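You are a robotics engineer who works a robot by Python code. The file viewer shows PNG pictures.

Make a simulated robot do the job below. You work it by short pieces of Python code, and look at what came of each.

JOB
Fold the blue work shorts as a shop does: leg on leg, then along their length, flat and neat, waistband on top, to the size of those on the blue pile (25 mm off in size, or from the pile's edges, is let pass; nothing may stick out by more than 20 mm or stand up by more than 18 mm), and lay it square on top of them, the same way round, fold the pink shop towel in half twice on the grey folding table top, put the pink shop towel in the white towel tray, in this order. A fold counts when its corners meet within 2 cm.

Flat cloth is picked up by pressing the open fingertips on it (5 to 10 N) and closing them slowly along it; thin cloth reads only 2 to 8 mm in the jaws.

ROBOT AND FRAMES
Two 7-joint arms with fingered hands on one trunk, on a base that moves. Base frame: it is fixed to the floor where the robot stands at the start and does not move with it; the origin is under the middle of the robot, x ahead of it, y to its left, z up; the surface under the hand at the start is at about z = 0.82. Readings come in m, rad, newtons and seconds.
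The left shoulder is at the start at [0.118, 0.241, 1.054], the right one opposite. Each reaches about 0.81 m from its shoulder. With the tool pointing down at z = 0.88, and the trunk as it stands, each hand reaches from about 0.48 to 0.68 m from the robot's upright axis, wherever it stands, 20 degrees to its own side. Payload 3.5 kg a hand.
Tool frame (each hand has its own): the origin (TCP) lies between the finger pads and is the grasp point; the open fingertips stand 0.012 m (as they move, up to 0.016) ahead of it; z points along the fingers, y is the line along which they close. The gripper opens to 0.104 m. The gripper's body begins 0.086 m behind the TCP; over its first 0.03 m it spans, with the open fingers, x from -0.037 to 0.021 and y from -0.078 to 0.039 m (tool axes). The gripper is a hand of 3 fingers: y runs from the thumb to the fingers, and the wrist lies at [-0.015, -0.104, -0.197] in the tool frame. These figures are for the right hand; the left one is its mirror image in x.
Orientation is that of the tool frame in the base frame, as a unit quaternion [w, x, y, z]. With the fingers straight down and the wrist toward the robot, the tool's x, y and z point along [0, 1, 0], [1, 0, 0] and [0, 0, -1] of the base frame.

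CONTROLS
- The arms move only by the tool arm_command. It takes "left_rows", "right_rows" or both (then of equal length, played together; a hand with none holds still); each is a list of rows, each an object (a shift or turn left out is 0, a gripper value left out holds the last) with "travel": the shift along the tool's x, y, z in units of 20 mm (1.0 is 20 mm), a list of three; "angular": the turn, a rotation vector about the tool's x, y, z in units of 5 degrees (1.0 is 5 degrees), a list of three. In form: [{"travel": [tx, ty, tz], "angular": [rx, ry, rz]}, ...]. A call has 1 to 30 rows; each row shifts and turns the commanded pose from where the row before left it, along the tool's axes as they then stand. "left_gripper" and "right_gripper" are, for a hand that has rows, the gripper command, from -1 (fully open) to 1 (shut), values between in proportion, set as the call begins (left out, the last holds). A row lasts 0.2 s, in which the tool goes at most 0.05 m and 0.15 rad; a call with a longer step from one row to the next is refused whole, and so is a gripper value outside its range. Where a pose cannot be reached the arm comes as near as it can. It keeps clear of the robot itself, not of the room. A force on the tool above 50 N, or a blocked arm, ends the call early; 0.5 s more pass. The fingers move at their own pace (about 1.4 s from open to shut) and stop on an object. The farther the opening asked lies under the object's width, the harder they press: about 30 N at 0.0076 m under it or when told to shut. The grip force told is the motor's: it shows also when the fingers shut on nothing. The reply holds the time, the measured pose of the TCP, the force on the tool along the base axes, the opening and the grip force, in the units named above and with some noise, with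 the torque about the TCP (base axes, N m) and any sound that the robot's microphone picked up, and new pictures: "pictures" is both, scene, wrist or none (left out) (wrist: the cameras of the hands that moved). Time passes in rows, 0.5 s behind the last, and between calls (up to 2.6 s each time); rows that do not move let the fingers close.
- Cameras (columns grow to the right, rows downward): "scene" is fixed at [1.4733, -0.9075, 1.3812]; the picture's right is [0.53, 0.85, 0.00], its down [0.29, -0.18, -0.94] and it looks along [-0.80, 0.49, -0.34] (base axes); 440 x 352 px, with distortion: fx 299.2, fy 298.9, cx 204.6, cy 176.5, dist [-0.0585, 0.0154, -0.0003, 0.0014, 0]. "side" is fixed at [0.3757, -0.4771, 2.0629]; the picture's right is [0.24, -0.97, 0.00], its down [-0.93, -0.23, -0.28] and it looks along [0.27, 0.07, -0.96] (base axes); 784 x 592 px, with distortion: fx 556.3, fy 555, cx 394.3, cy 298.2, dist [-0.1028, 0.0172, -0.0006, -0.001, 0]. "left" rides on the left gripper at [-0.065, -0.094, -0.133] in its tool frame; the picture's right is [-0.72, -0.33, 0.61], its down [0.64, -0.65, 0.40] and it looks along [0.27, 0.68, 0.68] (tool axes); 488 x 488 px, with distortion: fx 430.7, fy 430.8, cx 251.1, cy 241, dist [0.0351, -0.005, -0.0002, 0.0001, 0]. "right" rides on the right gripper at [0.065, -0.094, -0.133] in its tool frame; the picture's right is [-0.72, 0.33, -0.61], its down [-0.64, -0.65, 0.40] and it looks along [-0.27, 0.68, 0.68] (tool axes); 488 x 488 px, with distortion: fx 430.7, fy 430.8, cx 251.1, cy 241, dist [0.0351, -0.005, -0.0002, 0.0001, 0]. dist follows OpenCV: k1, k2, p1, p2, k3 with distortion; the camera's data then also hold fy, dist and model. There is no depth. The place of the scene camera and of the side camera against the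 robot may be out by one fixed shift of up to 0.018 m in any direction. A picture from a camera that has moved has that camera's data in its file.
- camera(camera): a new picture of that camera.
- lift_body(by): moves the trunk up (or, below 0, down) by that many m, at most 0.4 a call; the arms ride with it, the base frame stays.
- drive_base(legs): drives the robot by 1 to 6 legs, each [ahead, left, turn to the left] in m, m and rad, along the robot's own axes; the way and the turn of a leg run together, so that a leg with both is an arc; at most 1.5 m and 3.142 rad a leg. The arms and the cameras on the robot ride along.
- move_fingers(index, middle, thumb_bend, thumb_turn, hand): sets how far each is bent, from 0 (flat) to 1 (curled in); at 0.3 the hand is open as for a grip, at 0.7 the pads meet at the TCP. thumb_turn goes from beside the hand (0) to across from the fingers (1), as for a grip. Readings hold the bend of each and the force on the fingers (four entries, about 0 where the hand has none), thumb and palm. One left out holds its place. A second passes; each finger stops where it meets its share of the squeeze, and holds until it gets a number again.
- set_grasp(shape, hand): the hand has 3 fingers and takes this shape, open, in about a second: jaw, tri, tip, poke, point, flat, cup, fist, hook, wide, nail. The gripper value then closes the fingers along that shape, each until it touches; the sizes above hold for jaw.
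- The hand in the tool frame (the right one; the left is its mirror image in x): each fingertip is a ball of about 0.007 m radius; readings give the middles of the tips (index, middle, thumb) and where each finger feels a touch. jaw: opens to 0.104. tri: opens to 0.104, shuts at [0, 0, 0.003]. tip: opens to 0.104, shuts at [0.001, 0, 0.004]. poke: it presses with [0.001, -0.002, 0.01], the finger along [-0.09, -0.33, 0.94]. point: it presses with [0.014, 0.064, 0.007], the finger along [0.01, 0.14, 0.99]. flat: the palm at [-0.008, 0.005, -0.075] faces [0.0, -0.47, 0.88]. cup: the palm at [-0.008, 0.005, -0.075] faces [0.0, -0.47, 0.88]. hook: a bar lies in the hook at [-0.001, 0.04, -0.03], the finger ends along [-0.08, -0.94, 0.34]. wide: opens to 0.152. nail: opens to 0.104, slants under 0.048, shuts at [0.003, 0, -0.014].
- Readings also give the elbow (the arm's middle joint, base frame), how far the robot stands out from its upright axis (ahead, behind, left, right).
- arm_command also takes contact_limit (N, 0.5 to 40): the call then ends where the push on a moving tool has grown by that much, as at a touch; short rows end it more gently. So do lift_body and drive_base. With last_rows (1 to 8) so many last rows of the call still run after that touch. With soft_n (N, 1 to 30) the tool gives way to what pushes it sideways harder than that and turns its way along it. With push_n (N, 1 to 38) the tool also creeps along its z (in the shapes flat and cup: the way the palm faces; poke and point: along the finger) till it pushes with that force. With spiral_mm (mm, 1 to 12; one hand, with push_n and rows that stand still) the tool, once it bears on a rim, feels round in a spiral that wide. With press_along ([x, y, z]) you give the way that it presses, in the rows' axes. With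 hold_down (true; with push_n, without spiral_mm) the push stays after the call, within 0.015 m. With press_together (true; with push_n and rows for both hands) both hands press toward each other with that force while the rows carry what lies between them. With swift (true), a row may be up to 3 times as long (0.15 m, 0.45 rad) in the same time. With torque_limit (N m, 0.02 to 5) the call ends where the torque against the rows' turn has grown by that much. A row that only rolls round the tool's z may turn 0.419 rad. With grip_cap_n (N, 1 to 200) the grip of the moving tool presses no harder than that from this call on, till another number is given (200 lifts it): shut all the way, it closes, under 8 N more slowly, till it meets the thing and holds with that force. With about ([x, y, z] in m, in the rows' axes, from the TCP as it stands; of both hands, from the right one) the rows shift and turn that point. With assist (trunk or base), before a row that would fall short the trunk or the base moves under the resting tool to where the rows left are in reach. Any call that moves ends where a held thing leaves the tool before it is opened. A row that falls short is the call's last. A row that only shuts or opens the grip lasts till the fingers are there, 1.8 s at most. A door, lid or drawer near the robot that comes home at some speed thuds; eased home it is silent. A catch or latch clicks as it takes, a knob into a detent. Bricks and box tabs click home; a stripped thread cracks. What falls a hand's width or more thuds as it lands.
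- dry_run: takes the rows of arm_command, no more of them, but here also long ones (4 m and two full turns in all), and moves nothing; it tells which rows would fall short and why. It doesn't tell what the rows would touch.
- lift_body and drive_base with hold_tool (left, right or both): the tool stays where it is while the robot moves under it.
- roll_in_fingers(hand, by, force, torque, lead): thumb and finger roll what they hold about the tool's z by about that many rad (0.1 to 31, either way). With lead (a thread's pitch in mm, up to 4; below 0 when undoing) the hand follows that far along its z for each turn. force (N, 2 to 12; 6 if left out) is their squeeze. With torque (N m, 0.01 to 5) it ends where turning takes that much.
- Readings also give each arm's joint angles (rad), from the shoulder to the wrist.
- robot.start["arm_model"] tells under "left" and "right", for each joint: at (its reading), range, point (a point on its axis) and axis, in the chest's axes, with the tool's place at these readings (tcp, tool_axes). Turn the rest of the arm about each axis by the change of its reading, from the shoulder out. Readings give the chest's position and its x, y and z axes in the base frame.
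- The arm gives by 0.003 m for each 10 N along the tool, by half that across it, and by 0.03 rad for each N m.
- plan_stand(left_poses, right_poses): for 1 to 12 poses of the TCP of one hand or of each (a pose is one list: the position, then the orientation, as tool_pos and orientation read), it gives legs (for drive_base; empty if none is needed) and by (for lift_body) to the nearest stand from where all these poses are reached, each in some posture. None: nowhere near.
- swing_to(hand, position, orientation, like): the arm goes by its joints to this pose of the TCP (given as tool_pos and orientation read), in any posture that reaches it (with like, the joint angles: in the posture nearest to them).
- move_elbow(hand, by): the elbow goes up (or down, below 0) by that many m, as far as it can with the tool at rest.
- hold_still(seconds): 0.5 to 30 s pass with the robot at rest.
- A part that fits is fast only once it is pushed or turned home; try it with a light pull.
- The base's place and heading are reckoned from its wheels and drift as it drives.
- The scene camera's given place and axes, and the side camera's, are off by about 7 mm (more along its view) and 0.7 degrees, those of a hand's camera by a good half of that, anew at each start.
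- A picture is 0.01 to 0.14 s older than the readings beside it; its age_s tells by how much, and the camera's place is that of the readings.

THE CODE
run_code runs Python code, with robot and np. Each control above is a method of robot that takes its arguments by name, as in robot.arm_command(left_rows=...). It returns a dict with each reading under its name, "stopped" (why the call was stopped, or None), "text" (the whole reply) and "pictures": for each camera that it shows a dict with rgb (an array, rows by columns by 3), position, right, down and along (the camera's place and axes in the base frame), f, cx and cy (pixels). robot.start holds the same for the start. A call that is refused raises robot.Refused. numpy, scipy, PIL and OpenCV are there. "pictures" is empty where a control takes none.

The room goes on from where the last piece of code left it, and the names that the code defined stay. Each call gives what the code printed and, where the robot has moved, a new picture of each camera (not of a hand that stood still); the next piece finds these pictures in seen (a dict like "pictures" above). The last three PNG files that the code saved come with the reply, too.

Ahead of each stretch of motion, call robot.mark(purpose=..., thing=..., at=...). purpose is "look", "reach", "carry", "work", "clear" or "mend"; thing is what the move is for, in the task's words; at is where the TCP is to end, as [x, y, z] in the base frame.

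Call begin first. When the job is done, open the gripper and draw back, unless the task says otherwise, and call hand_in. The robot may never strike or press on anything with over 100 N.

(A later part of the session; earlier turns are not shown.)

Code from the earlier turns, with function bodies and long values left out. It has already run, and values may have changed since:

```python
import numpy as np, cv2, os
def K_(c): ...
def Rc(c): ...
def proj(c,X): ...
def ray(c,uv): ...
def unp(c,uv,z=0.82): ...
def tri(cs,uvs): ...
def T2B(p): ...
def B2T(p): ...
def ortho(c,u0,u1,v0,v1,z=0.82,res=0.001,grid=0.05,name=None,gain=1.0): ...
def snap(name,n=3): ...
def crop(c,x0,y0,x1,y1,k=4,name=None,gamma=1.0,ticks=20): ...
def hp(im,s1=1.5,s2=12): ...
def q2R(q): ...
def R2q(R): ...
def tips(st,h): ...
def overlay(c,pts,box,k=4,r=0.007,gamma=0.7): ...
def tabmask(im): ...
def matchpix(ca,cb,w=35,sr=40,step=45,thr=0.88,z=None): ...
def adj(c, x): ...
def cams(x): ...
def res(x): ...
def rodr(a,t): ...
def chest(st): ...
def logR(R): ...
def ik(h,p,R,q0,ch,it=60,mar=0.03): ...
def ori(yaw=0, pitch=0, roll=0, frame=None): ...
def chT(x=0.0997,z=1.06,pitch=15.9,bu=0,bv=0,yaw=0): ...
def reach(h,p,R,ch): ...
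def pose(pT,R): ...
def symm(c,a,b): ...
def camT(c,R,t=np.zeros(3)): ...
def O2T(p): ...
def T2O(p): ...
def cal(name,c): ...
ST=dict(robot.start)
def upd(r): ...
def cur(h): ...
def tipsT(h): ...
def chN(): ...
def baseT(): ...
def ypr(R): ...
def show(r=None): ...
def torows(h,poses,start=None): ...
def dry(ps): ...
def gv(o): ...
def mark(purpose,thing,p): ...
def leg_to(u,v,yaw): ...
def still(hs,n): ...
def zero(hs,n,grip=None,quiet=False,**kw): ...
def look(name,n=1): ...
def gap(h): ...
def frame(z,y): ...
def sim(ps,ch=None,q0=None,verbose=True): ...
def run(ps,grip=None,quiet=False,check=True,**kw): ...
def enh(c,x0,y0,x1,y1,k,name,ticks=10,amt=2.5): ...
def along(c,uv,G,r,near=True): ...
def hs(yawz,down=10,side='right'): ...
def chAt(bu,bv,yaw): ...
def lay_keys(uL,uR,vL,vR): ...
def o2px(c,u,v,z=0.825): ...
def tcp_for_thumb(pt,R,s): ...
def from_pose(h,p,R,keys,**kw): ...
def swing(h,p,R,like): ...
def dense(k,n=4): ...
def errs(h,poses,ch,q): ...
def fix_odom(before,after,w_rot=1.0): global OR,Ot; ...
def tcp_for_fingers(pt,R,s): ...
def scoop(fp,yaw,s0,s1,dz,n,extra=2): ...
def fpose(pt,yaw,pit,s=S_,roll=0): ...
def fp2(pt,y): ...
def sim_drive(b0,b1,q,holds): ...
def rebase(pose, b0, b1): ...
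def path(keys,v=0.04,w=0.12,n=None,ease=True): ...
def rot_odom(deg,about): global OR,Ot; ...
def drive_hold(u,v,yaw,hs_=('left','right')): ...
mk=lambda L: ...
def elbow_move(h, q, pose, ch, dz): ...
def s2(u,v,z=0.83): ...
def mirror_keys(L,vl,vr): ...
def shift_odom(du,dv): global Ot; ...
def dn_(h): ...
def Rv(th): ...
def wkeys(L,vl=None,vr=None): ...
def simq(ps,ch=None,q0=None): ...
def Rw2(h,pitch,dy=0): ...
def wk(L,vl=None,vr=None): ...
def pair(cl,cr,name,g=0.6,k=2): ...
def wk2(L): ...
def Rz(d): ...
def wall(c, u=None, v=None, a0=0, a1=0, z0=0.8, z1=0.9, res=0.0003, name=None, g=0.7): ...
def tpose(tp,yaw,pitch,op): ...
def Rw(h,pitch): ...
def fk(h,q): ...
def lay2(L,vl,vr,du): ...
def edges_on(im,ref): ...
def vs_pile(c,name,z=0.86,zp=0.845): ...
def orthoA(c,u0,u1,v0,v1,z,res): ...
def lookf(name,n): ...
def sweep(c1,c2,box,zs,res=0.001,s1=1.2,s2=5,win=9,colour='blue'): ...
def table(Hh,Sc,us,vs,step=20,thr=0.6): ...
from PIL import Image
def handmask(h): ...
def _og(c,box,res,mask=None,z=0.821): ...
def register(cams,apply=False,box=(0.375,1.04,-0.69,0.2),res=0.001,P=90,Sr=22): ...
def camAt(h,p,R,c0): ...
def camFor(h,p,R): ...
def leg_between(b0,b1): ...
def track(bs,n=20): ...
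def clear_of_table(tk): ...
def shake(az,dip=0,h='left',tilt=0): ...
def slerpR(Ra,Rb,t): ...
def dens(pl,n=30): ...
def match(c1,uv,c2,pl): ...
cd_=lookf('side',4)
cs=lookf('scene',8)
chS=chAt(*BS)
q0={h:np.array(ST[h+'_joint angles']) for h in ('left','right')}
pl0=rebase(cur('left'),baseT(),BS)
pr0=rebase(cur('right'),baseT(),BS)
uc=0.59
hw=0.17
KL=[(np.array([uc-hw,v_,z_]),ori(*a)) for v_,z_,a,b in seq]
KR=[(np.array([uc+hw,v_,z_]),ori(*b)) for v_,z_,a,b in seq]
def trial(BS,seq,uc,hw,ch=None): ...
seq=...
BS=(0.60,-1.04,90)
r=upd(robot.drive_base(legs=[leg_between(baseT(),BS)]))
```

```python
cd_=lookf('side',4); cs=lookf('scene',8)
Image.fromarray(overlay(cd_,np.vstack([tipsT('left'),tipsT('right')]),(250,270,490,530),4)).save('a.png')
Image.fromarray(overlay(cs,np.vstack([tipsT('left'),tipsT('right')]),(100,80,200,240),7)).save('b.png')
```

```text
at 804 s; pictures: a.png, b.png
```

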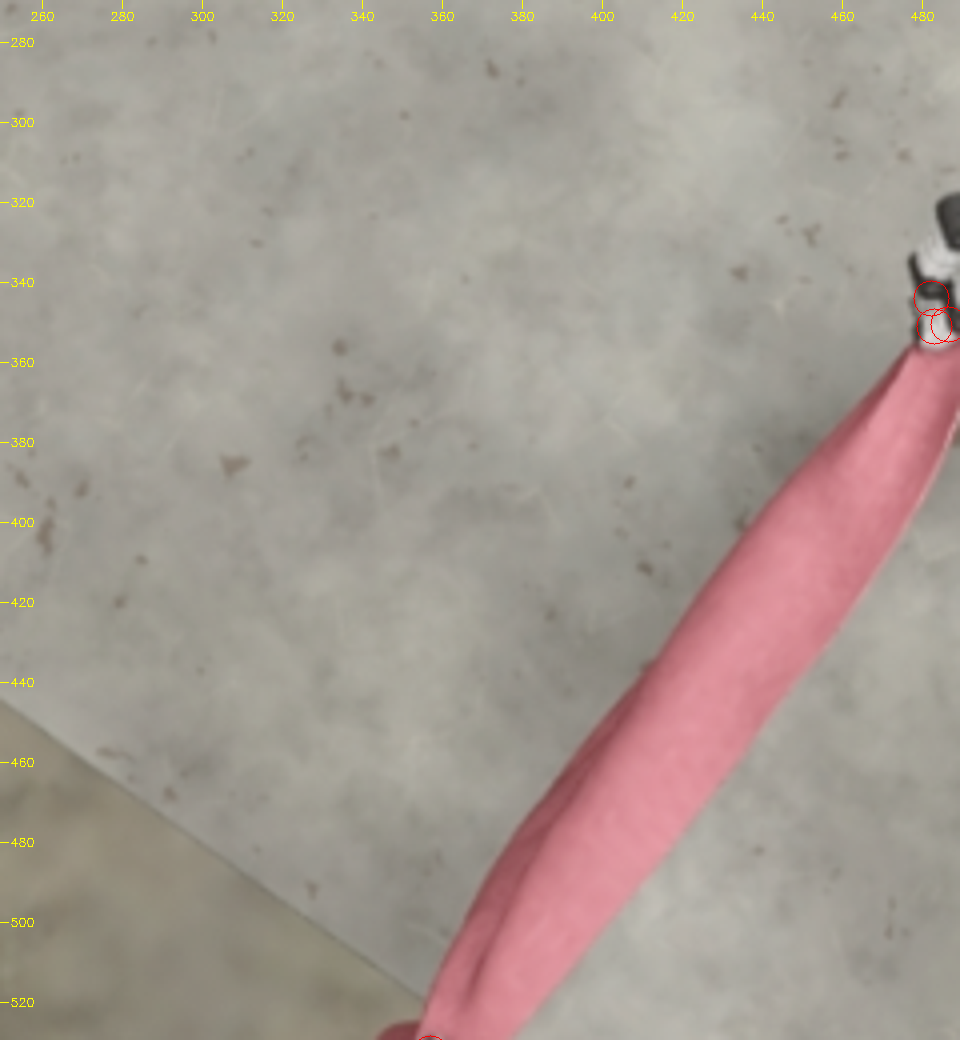

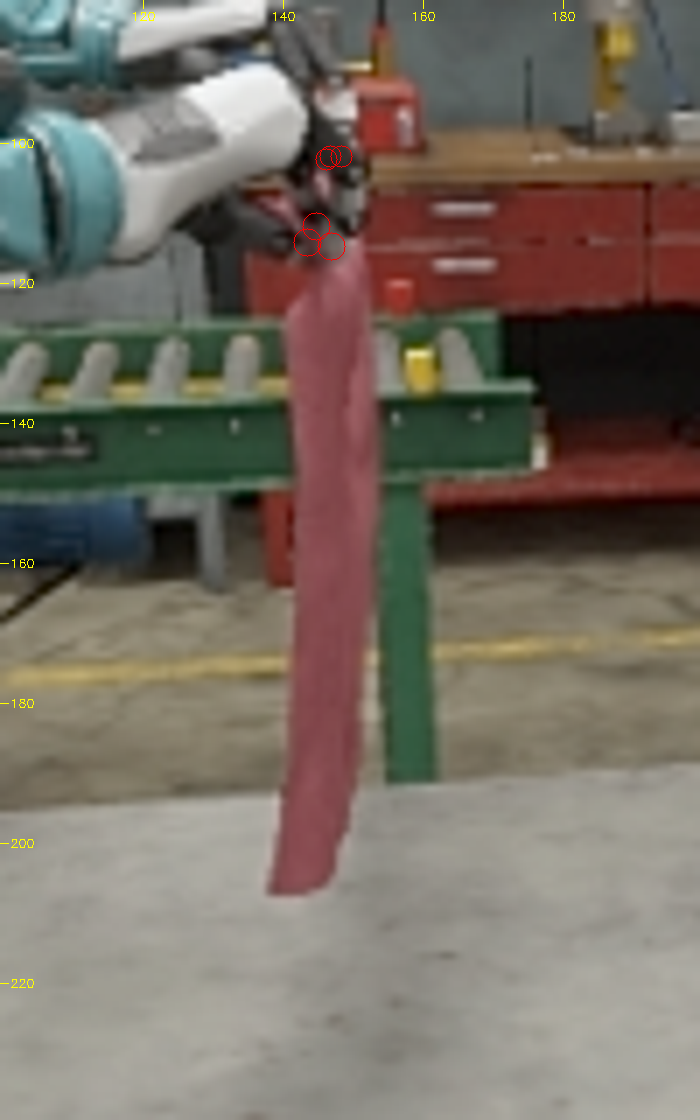

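```python
uc=0.592; hw=0.170
seq=[(-0.265,1.21,(87,38,-12),(93,38,42)),(-0.29,1.172,(88,34,-12),(92,34,42)),(-0.345,1.135,(88,28,-12),(91,28,42)),(-0.44,1.05,(88,15,-12),(90,15,42)),(-0.535,0.962,(87,2,-10),(88,2,40))]
KL=[(np.array([uc-hw,v_,z_]),ori(*a)) for v_,z_,a,b in seq]; KR=[(np.array([uc+hw,v_+0.003,z_-0.008]),ori(*b)) for v_,z_,a,b in seq]
ps=path({'left':KL,'right':KR},v=0.018,w=0.1); dry(ps)
mark('work','pink shop towel',KR[-1][0])
r=run(ps); print(gap('left'),gap('right'))
```

```text
dry: 29 rows; every row is in reach
left fingertips at the last pose, as now bent (base frame): [[0.196, -0.656, 0.959], [0.182, -0.645, 0.954], [0.186, -0.655, 0.957]]
right fingertips at the last pose, as now bent (base frame): [[0.504, -0.764, 0.954], [0.514, -0.768, 0.945], [0.505, -0.773, 0.952]]
left [ 0.4223 -0.5351  0.9609] [ 87.1   2.  -10.1] F [2.1 0.  0.2] open 0.0 grip 30.0 ff [0.0, 0.1, 0.1, 0.0, 0.0, 0.0] elb [ 0.14 -0.72  1.01]
right [ 0.7608 -0.5324  0.9522] [87.9  1.9 40.1] F [-2.7  1.1 -0.7] open 0.0001 grip 29.8 ff [0.1, 0.0, 0.1, 0.0, 0.0, 0.1] elb [ 1.1  -0.8   0.98]
t 810.5 base [ 0.598 -1.041 89.998] chest [ 0.5972 -0.9424  1.0585]
[0.003  0.0066] [0.0089 0.0075]
at 811 s; pictures: scene, right, left, side
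```

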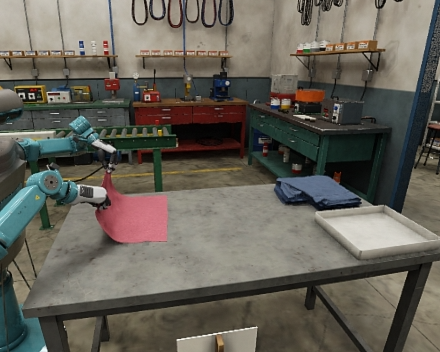

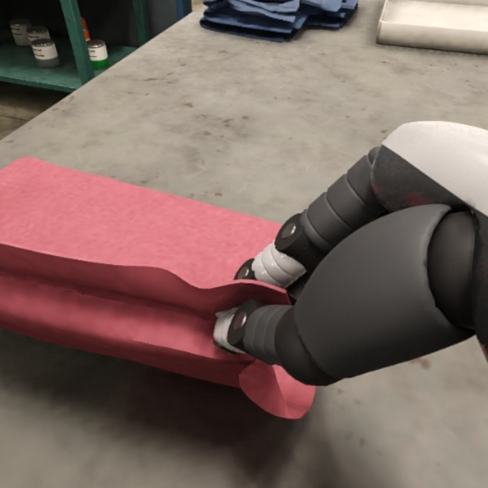

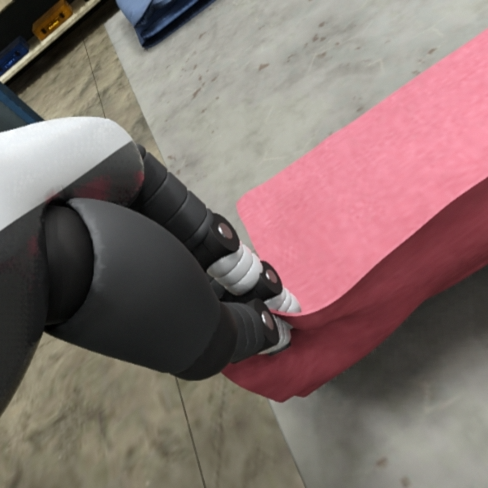

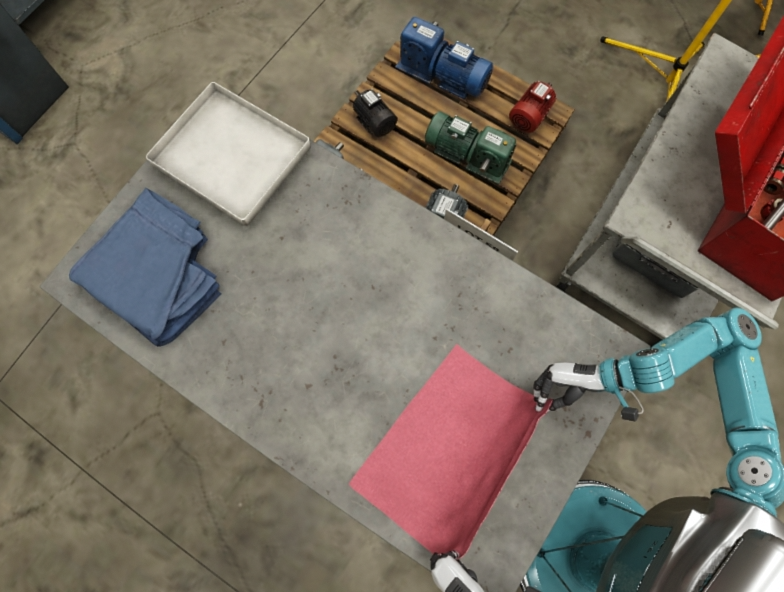

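```python
cl=lookf('left',2); cr=lookf('right',2); cd_=lookf('side',6); cs=lookf('scene',8)
pair(cl,cr,'a.png',g=0.8)
ortho(cd_,0.34,0.86,-0.66,-0.20,z=0.823,res=0.0005,grid=0.05,name='b.png',gain=1.2)
crop(cs,70,150,200,250,8,'c.png',gamma=0.8,ticks=10)
```

```text
at 811 s; pictures: a.png, b.png, c.png
```

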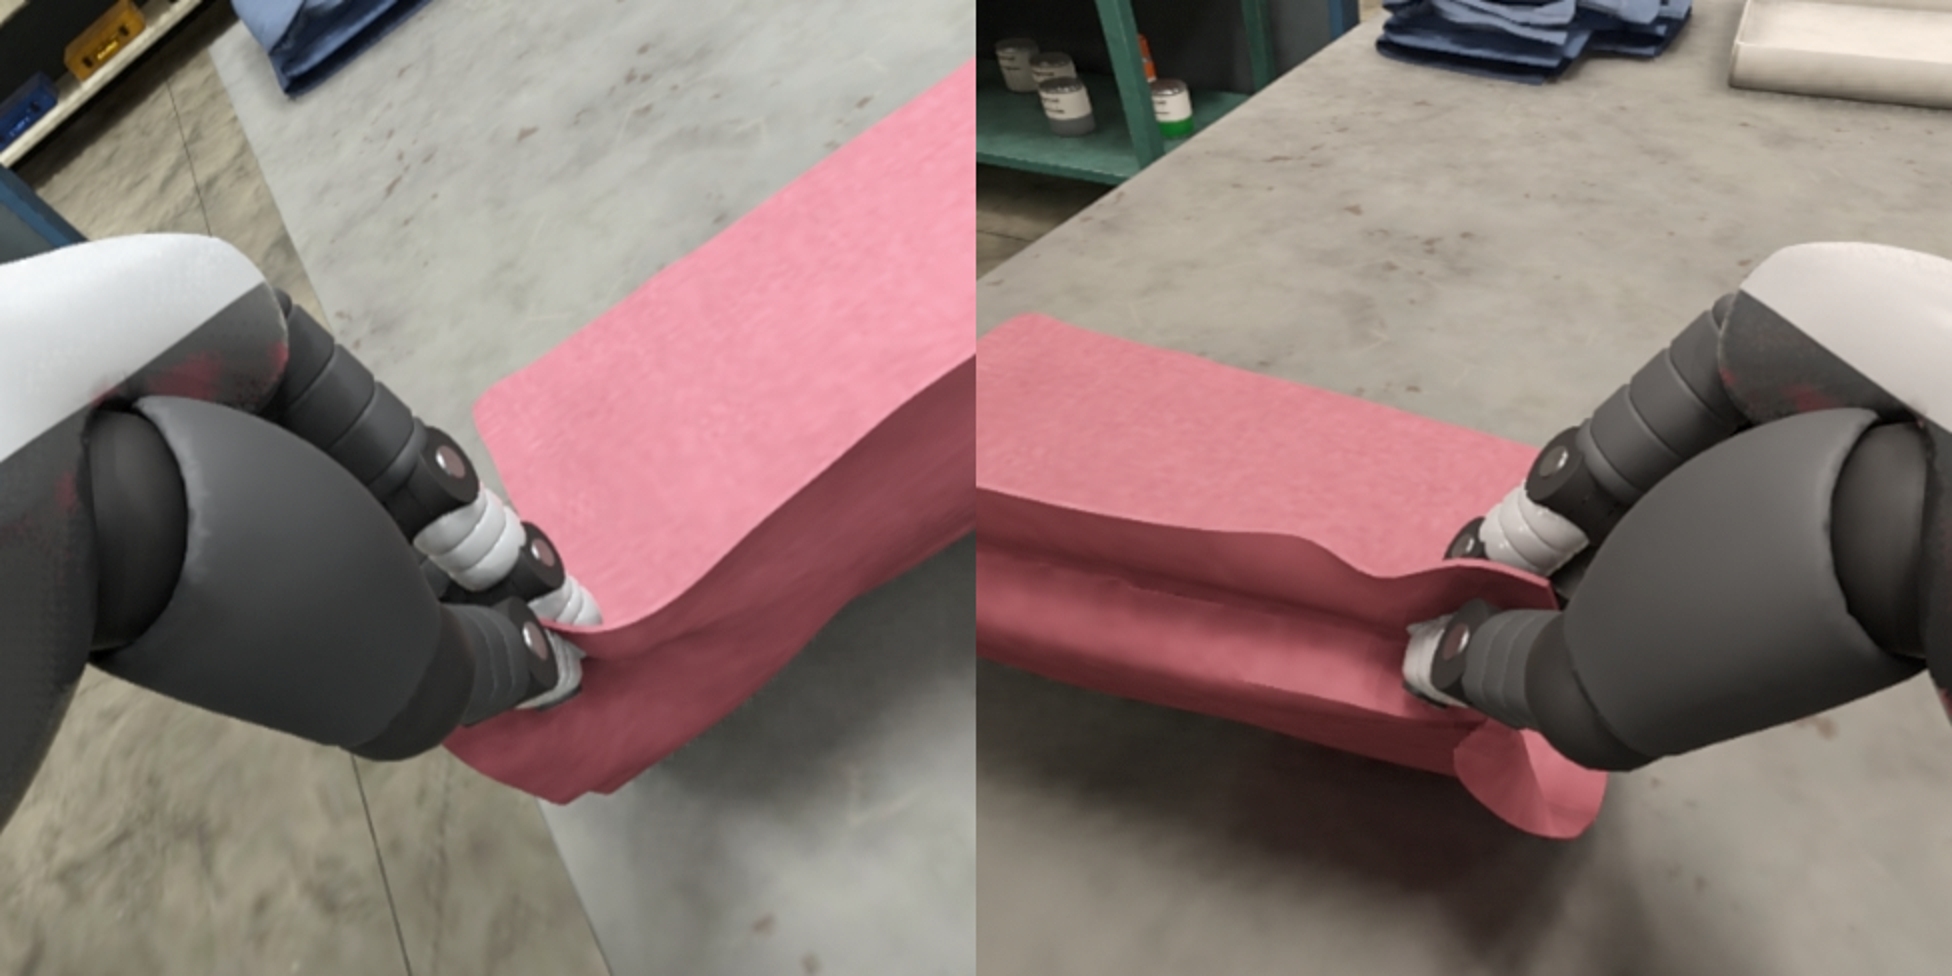

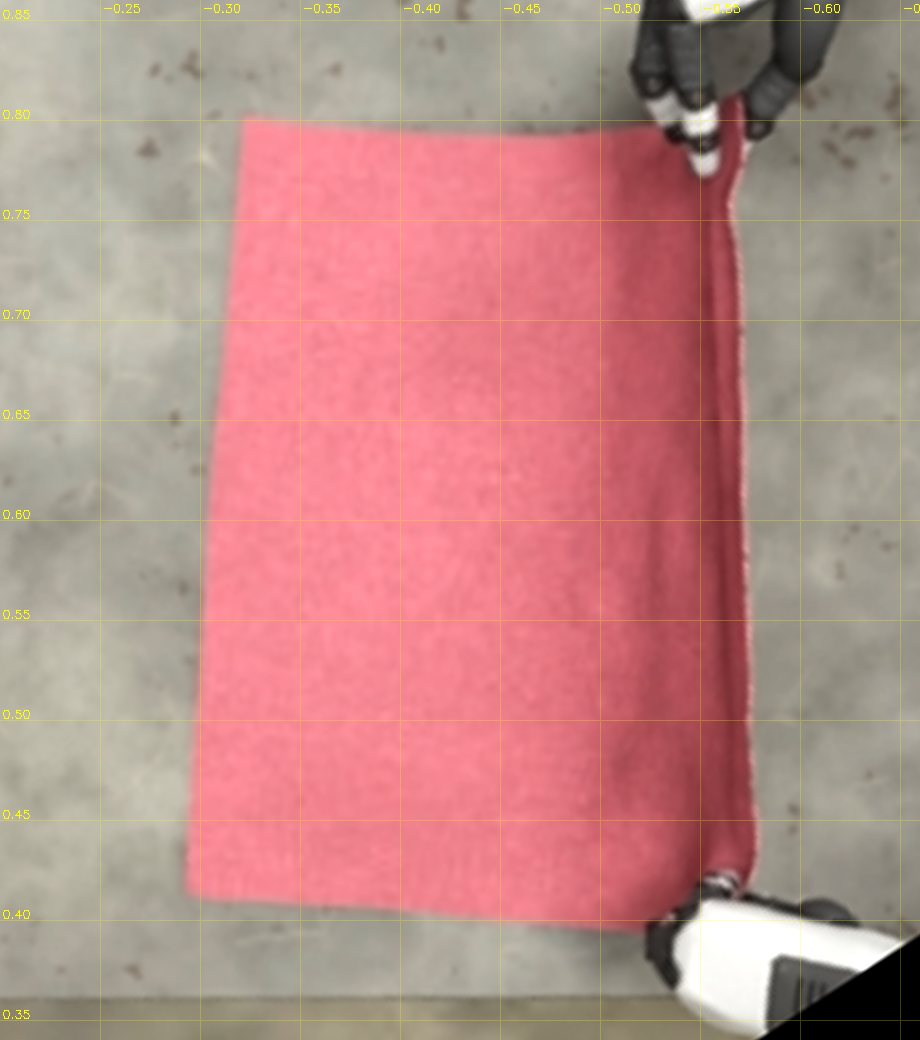

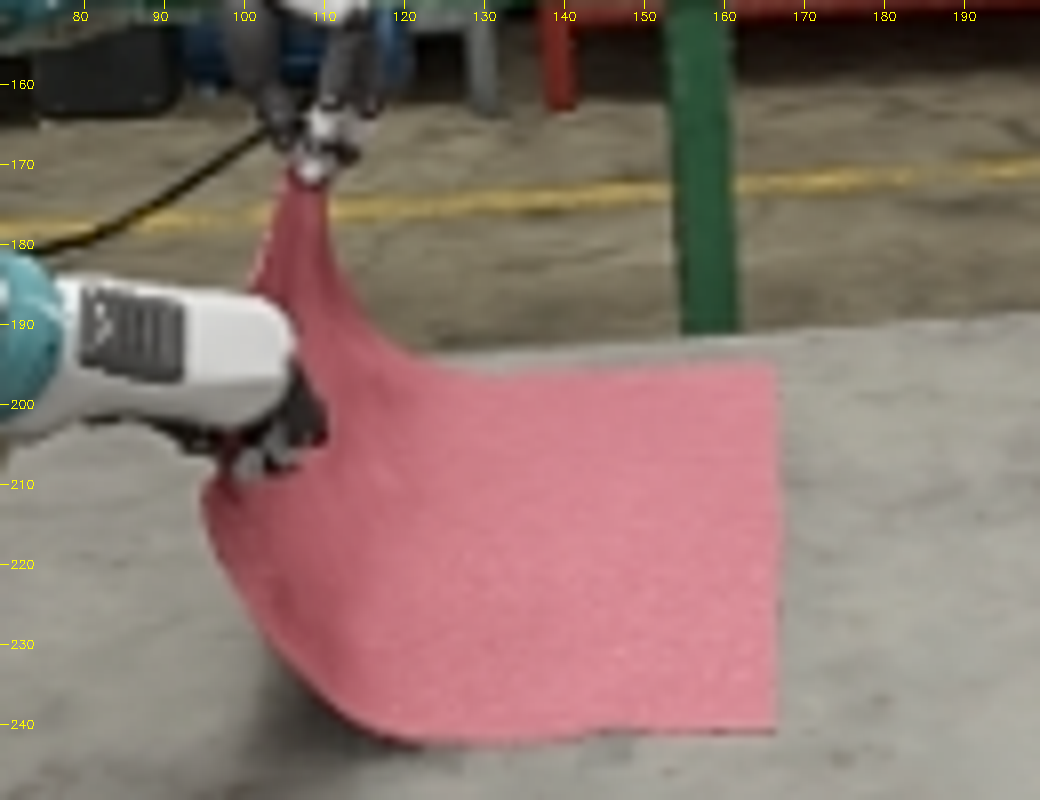

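```python
def in_tool(h,c,uv,y=0.0):
    p,R=cur(h); d=R.T@ray(c,uv)[0]; o=R.T@(c['position']-p); return (o+d*(y-o[1])/d[1]).round(4)
for uv in [(270,311),(285,315),(300,315),(330,304),(360,282)]: print('L edge',in_tool('left',cl,uv))
for uv in [(287,290),(265,282),(240,280),(215,288),(190,283),(160,267)]: print('R edge',in_tool('right',cr,uv),in_tool('right',cr,uv,-0.004))
crop(cd_,520,360,590,430,12,'a.png',gamma=0.7,ticks=10)
crop(cd_,415,525,485,592,12,'b.png',gamma=0.7,ticks=10)
crop(cr,180,240,340,430,5,'c.png',gamma=0.6,ticks=10)
# corners, sub-pixel
def pinkmask(im): return (im[...,0]>im[...,1]*1.3)&(im[...,0]>40)
im,us,vs=orthoA(cd_,0.34,0.86,-0.66,-0.20,0.823,0.0005)
m=(im[...,0]-im[...,1])>0.5*np.median((im[...,0]-im[...,1])[pinkmask(im)])
for u_ in (0.42,0.45,0.5,0.6,0.7,0.75,0.79):
    i=np.argmin(abs(us-u_)); print('far edge',u_,vs[np.argmax(m[i])].round(4))
for v_ in (-0.33,-0.37,-0.42,-0.47):
    j=np.argmin(abs(vs-v_)); k=np.where(m[:,j])[0]; print('sides',v_,us[k[0]].round(4),us[k[-1]].round(4))
o_=register({'left':cl,'right':cr},P=70,Sr=22)
```

```text
L edge [-0.0012  0.      0.0037]
L edge [-0.0027  0.      0.0124]
L edge [-0.0061  0.      0.0193]
L edge [-0.0176  0.      0.027 ]
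L edge [-0.0333  0.      0.028 ]
R edge [ 0.004   0.     -0.0261] [ 0.0065 -0.004  -0.0303]
R edge [ 0.011   0.     -0.0216] [ 0.0133 -0.004  -0.026 ]
R edge [ 0.0167  0.     -0.0135] [ 0.0187 -0.004  -0.0182]
R edge [ 0.0191  0.     -0.0001] [ 0.021  -0.004  -0.0054]
R edge [0.0266 0.     0.0078] [ 0.0282 -0.004   0.0022]
R edge [0.0392 0.     0.0121] [ 0.0403 -0.004   0.0063]
far edge 0.42 -0.2935
far edge 0.45 -0.2945
far edge 0.5 -0.298
far edge 0.6 -0.304
far edge 0.7 -0.3135
far edge 0.75 -0.3175
far edge 0.79 -0.321
sides -0.33 0.801 0.4095
sides -0.37 0.7965 0.407
sides -0.42 0.793 0.403
sides -0.47 0.792 0.3985
left 19 at [ 0.54  -0.198] shift [-0.003  0.006] sd [0.0005 0.0005]
right 18 at [ 0.596 -0.21 ] shift [-0.001  0.001] sd [0.0004 0.0004]
centre [ 0.567 -0.204] du,dv [-0.0019  0.0036] rot deg -0.29
at 811 s; pictures: a.png, b.png, c.png
```

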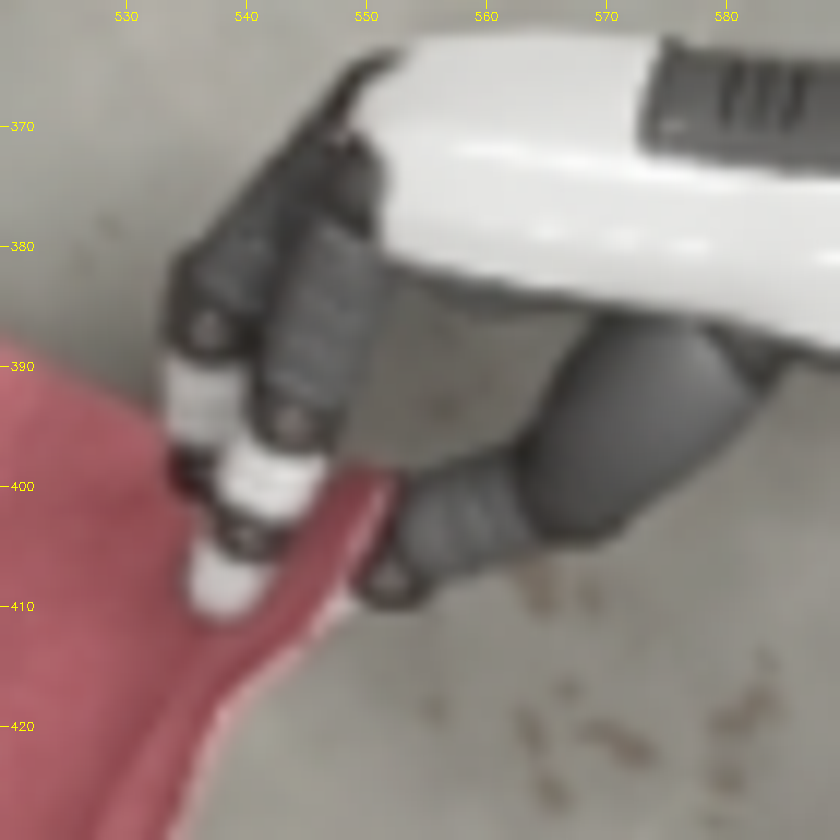

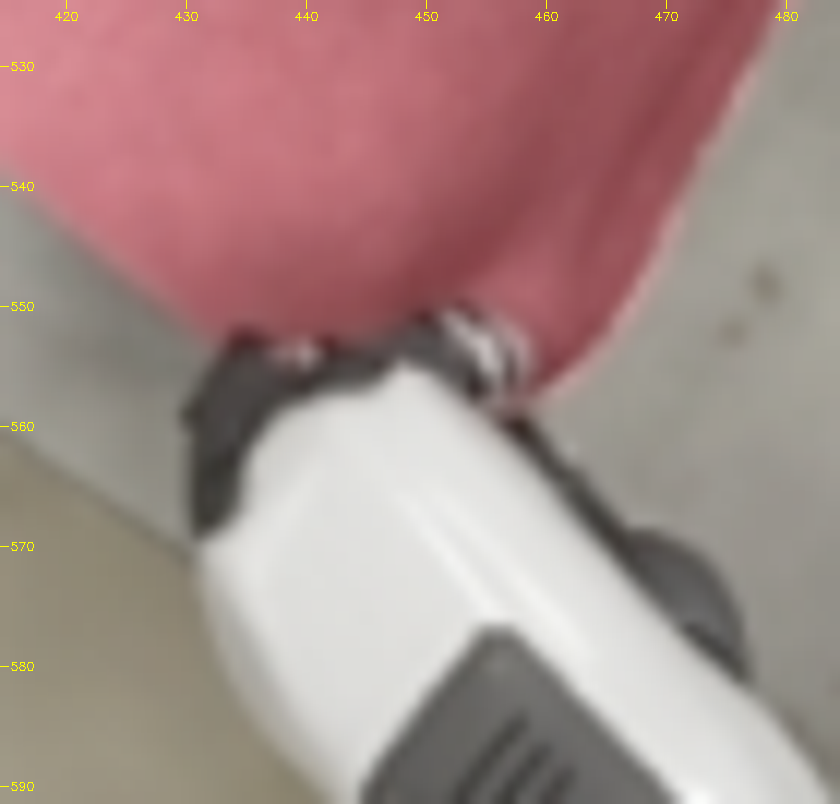

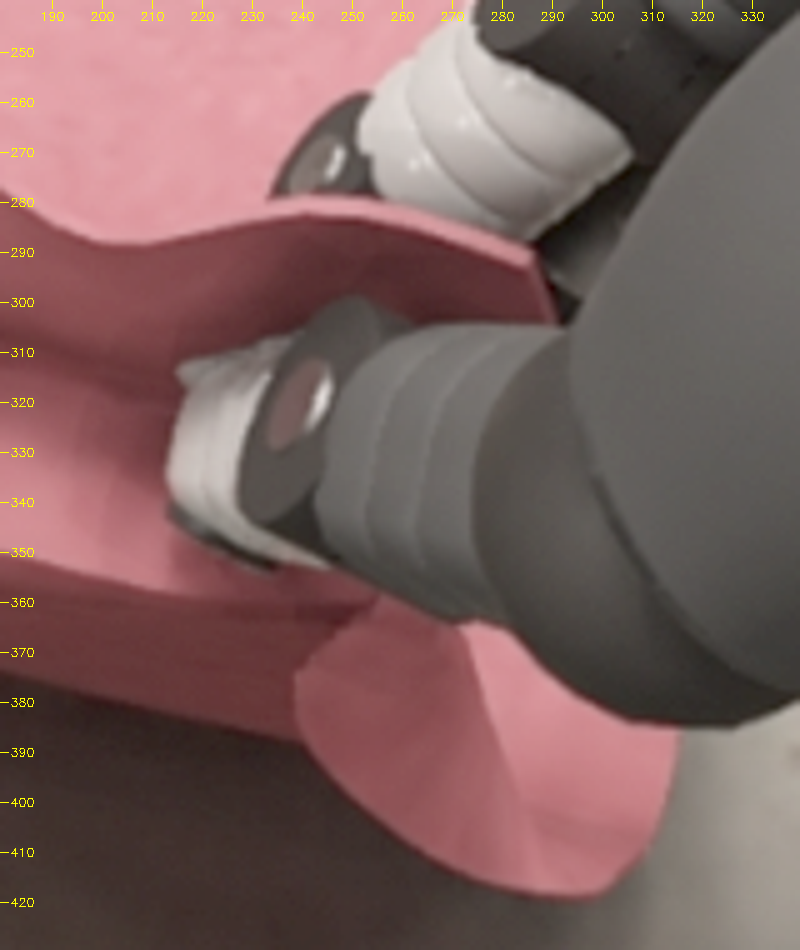

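```python
shift_odom(-0.002,0.003)
D_=np.array([0.4125,-0.2925,0]); C_=np.array([0.803,-0.322,0]); e_=(C_-D_)/np.linalg.norm(C_-D_); f_=np.array([-e_[1],e_[0],0])
TL=D_+0.026*e_-0.020*f_; TR=C_-0.031*e_-0.030*f_; print(TL,TR,np.linalg.norm(TL-TR))
zz=lambda z_: np.array([0,0,z_])
KL=[(TL-0.165*f_+zz(0.972),ori(90,-2,-8)),(TL-0.105*f_+zz(0.930),ori(95,-6,-4)),(TL-0.035*f_+zz(0.868),ori(100,-10,0))]
KR=[(TR-0.155*f_+zz(0.964),ori(76,-2,36)),(TR-0.100*f_+zz(0.926),ori(67,-6,31)),(TR-0.035*f_+zz(0.869),ori(60,-10,27))]
FL=(TL+zz(0.839),ori(101,-12,0)); FR=(TR+zz(0.843),ori(58,-12,26))
ps=path({'left':KL+[FL],'right':KR+[FR]},v=0.016,w=0.1); dry(ps); print(simq(ps)[1])
ps=path({'left':KL,'right':KR},v=0.016,w=0.1)
mark('work','pink shop towel',FR[0])
r=run(ps); print(gap('left'),gap('right'))
cl=lookf('left',2); cr=lookf('right',2); cd_=lookf('side',4); cs=lookf('scene',8)
pair(cl,cr,'a.png',g=0.8)
ortho(cd_,0.34,0.86,-0.66,-0.20,z=0.823,res=0.0005,grid=0.05,name='b.png',gain=1.2)
crop(cs,80,160,210,260,8,'c.png',gamma=0.8,ticks=10)
```

```text
[ 0.4369 -0.3144  0.    ] [ 0.7698 -0.3496  0.    ] 0.3347620844569188
dry: 18 rows; every row is in reach
left fingertips at the last pose, as now bent (base frame): [[0.288, -0.456, 0.836], [0.272, -0.45, 0.832], [0.28, -0.457, 0.838]]
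right fingertips at the last pose, as now bent (base frame): [[0.581, -0.595, 0.844], [0.587, -0.607, 0.837], [0.577, -0.604, 0.844]]
sim left err 0.0003 lowest joint over table 1.011 q [ 1.67  0.25 -1.14  0.89  0.89 -1.44  0.76] elbow [ 0.31 -0.62  1.01]
sim right err 0.0002 lowest joint over table 0.953 q [ 1.4   0.57 -0.93  1.51  0.81 -1.41  1.46] elbow [ 0.98 -0.67  0.95]

left [ 0.4344 -0.3483  0.8673] [ 99.9 -10.1  -0.2] F [ 0.5  0.7 -0.1] open 0.0 grip 29.9 ff [0.0, 0.1, 0.1, 0.1, 0.0, 0.0] elb [ 0.26 -0.63  1.01]
right [ 0.77   -0.3838  0.8697] [60.1 -9.6 26.9] F [0.  0.  0.1] open 0.0001 grip 29.7 ff [0.0, 0.0, 0.0, 0.1, 0.0, 0.1] elb [ 1.   -0.69  0.95]
t 814.0 base [ 0.596 -1.038 89.998] chest [ 0.5951 -0.9402  1.0589]
[0.003  0.0057] [0.0089 0.0068]
at 814 s; pictures: scene, right, left, side, a.png, b.png, c.png
```

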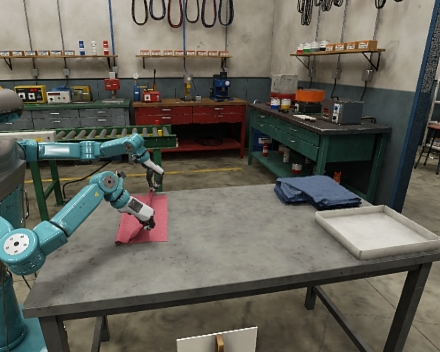

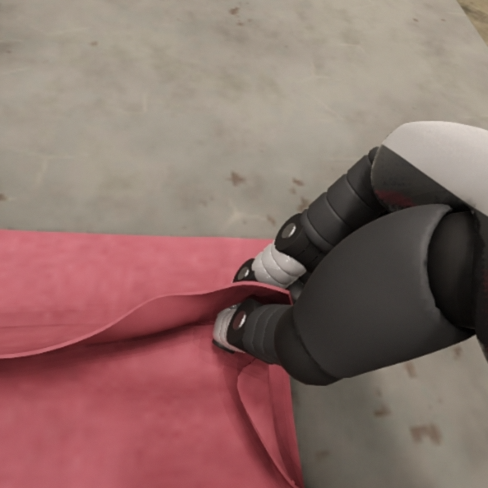

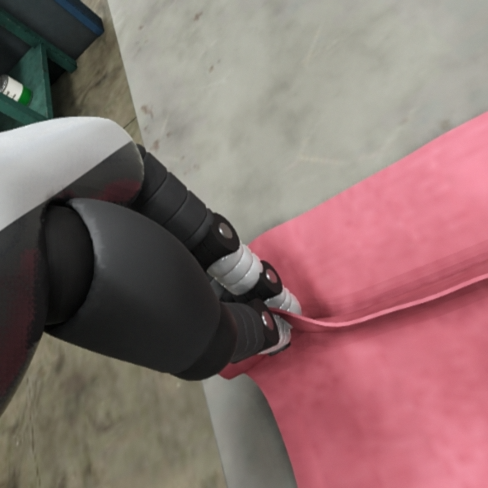

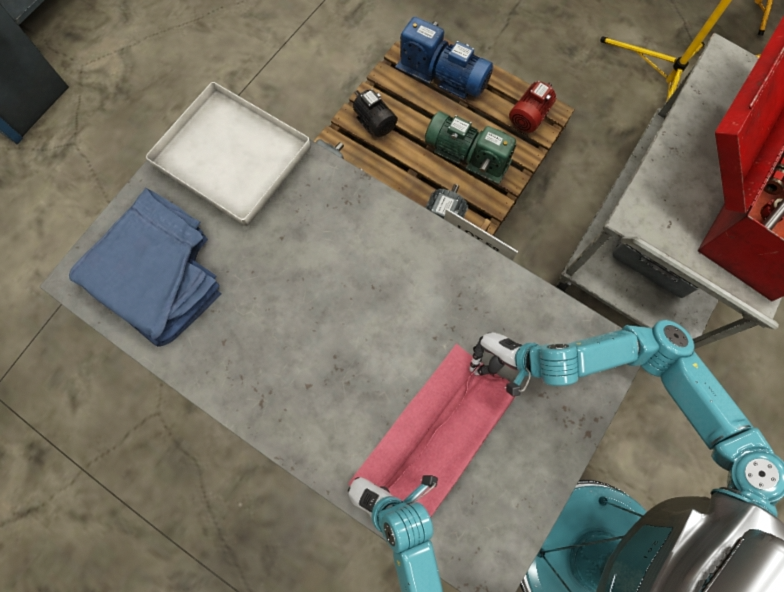

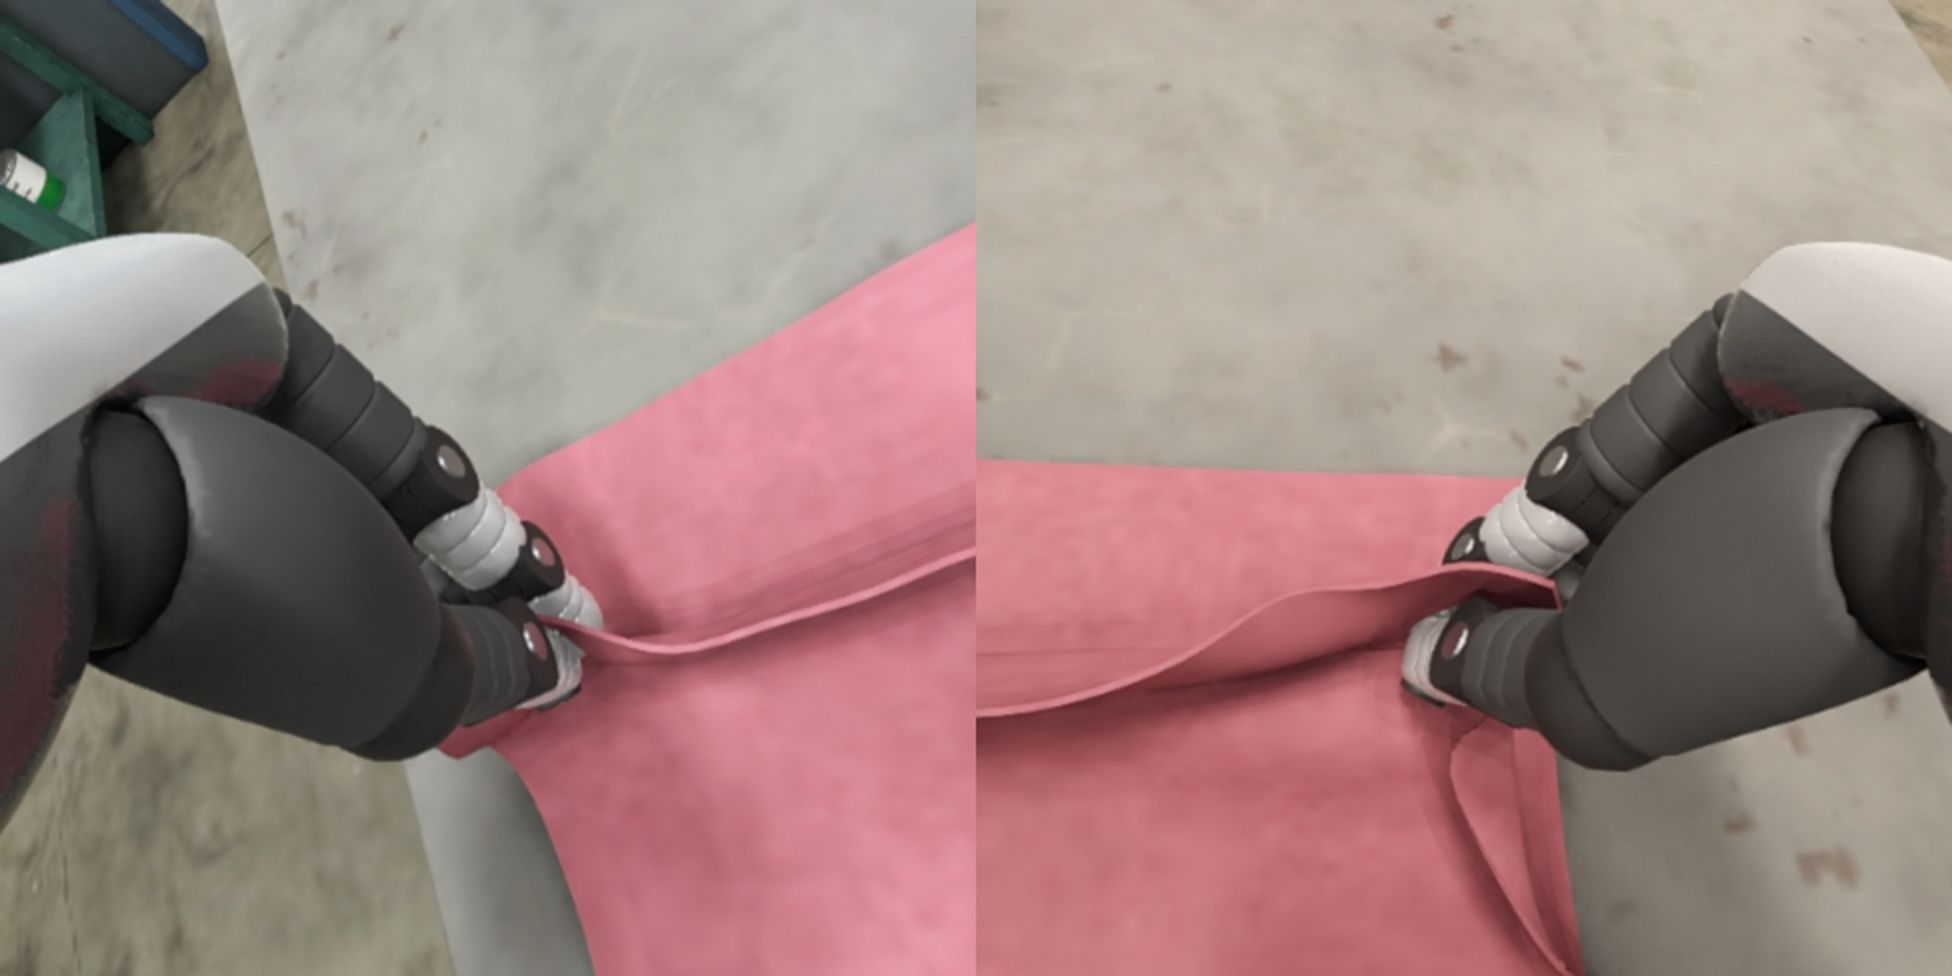

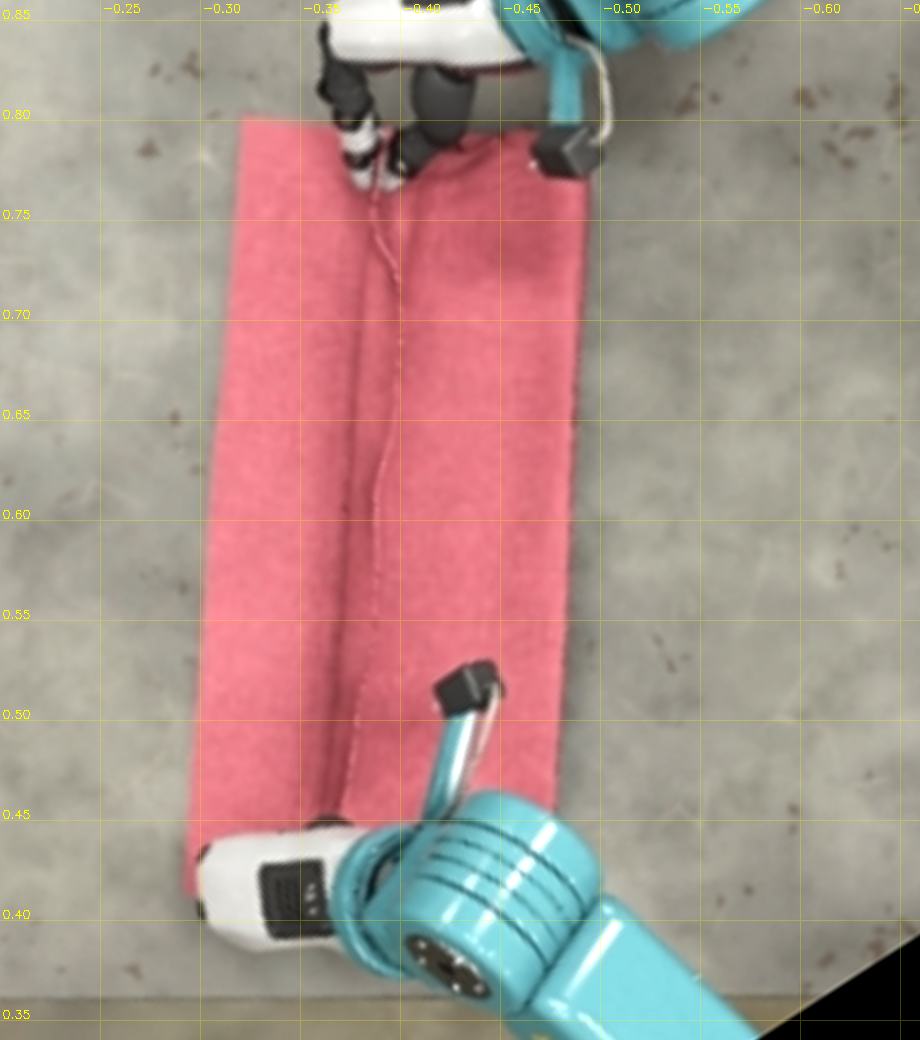

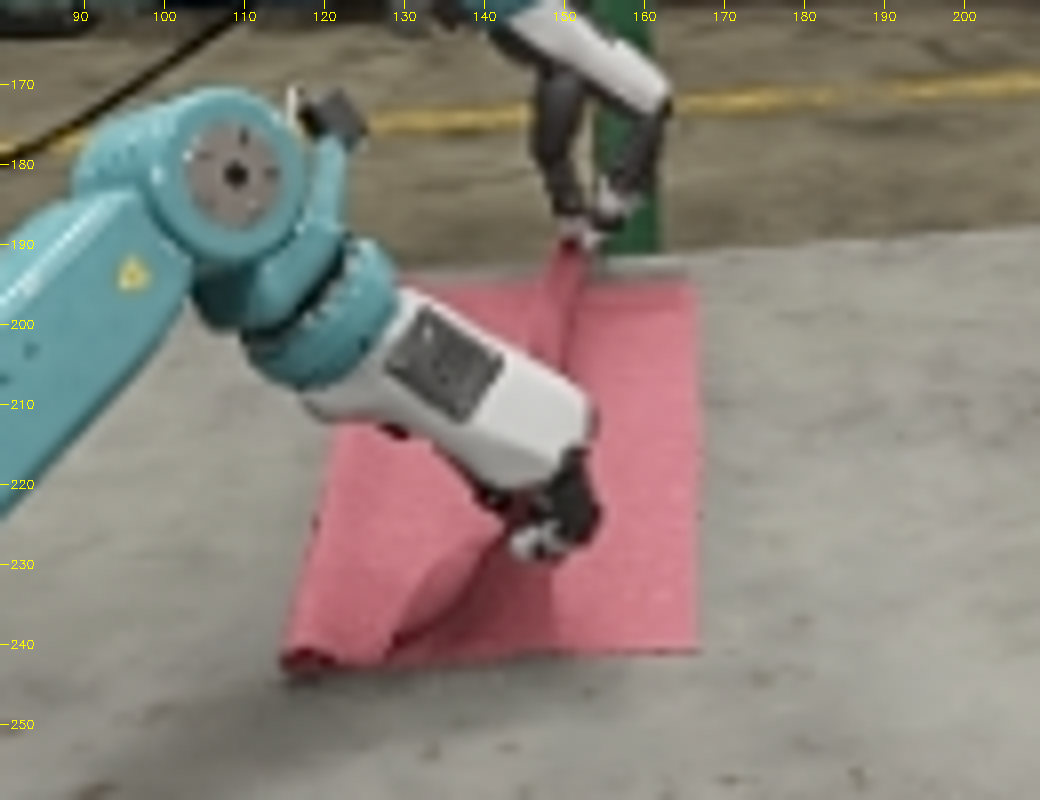

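```python
FL=(TL+zz(0.839),ori(101,-17,0)); FR=(TR+zz(0.844),ori(58,-20,25))
KL=[(TL-0.012*f_+zz(0.856),ori(101,-16,0)),FL]; KR=[(TR-0.012*f_+zz(0.860),ori(59,-18,26)),FR]
ps=path({'left':KL,'right':KR},v=0.009,w=0.1); dry(ps); print(simq(ps)[1])
r=run(ps); print(gap('left'),gap('right')); print(tipsT('left'),tipsT('right'))
cl=lookf('left',2); cr=lookf('right',2); cd_=lookf('side',4); cs=lookf('scene',8)
pair(cl,cr,'a.png',g=0.8)
ortho(cd_,0.34,0.86,-0.66,-0.20,z=0.823,res=0.0005,grid=0.05,name='b.png',gain=1.2)
crop(cs,80,160,210,260,8,'c.png',gamma=0.8,ticks=10)
```

```text
dry: 7 rows; every row is in reach
left fingertips at the last pose, as now bent (base frame): [[0.288, -0.457, 0.837], [0.271, -0.452, 0.834], [0.279, -0.458, 0.839]]
right fingertips at the last pose, as now bent (base frame): [[0.578, -0.595, 0.843], [0.583, -0.608, 0.838], [0.574, -0.604, 0.845]]
sim left err 0.0001 lowest joint over table 1.018 q [ 1.72  0.16 -1.12  0.67  0.94 -1.45  0.64] elbow [ 0.33 -0.62  1.03]
sim right err 0.0003 lowest joint over table 0.955 q [ 1.43  0.52 -0.89  1.36  0.93 -1.46  1.38] elbow [ 0.97 -0.67  0.96]

left [ 0.4377 -0.3136  0.8405] [101.  -16.6   0.1] F [0.4 0.4 0.5] open 0.0 grip 29.7 ff [0.0, 0.0, 0.1, 0.1, 0.0, 0.0] elb [ 0.33 -0.62  1.02]
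right [ 0.7681 -0.3493  0.845 ] [ 58.  -20.2  25.3] F [-0.9  0.  -0.7] open 0.0001 grip 30.4 ff [0.0, 0.0, 0.0, 0.0, 0.0, 0.0] elb [ 0.97 -0.67  0.96]
t 816.1 base [ 0.596 -1.038 89.998] chest [ 0.595  -0.9402  1.0589]
[0.003  0.0057] [0.0104 0.0083]
[[ 0.4444 -0.3137  0.8379]
 [ 0.4271 -0.315   0.8352]
 [ 0.4366 -0.3179  0.8398]] [[ 0.7635 -0.3422  0.844 ]
 [ 0.7719 -0.3528  0.8378]
 [ 0.7626 -0.3535  0.8468]]
at 817 s; pictures: scene, right, left, side, a.png, b.png, c.png
```

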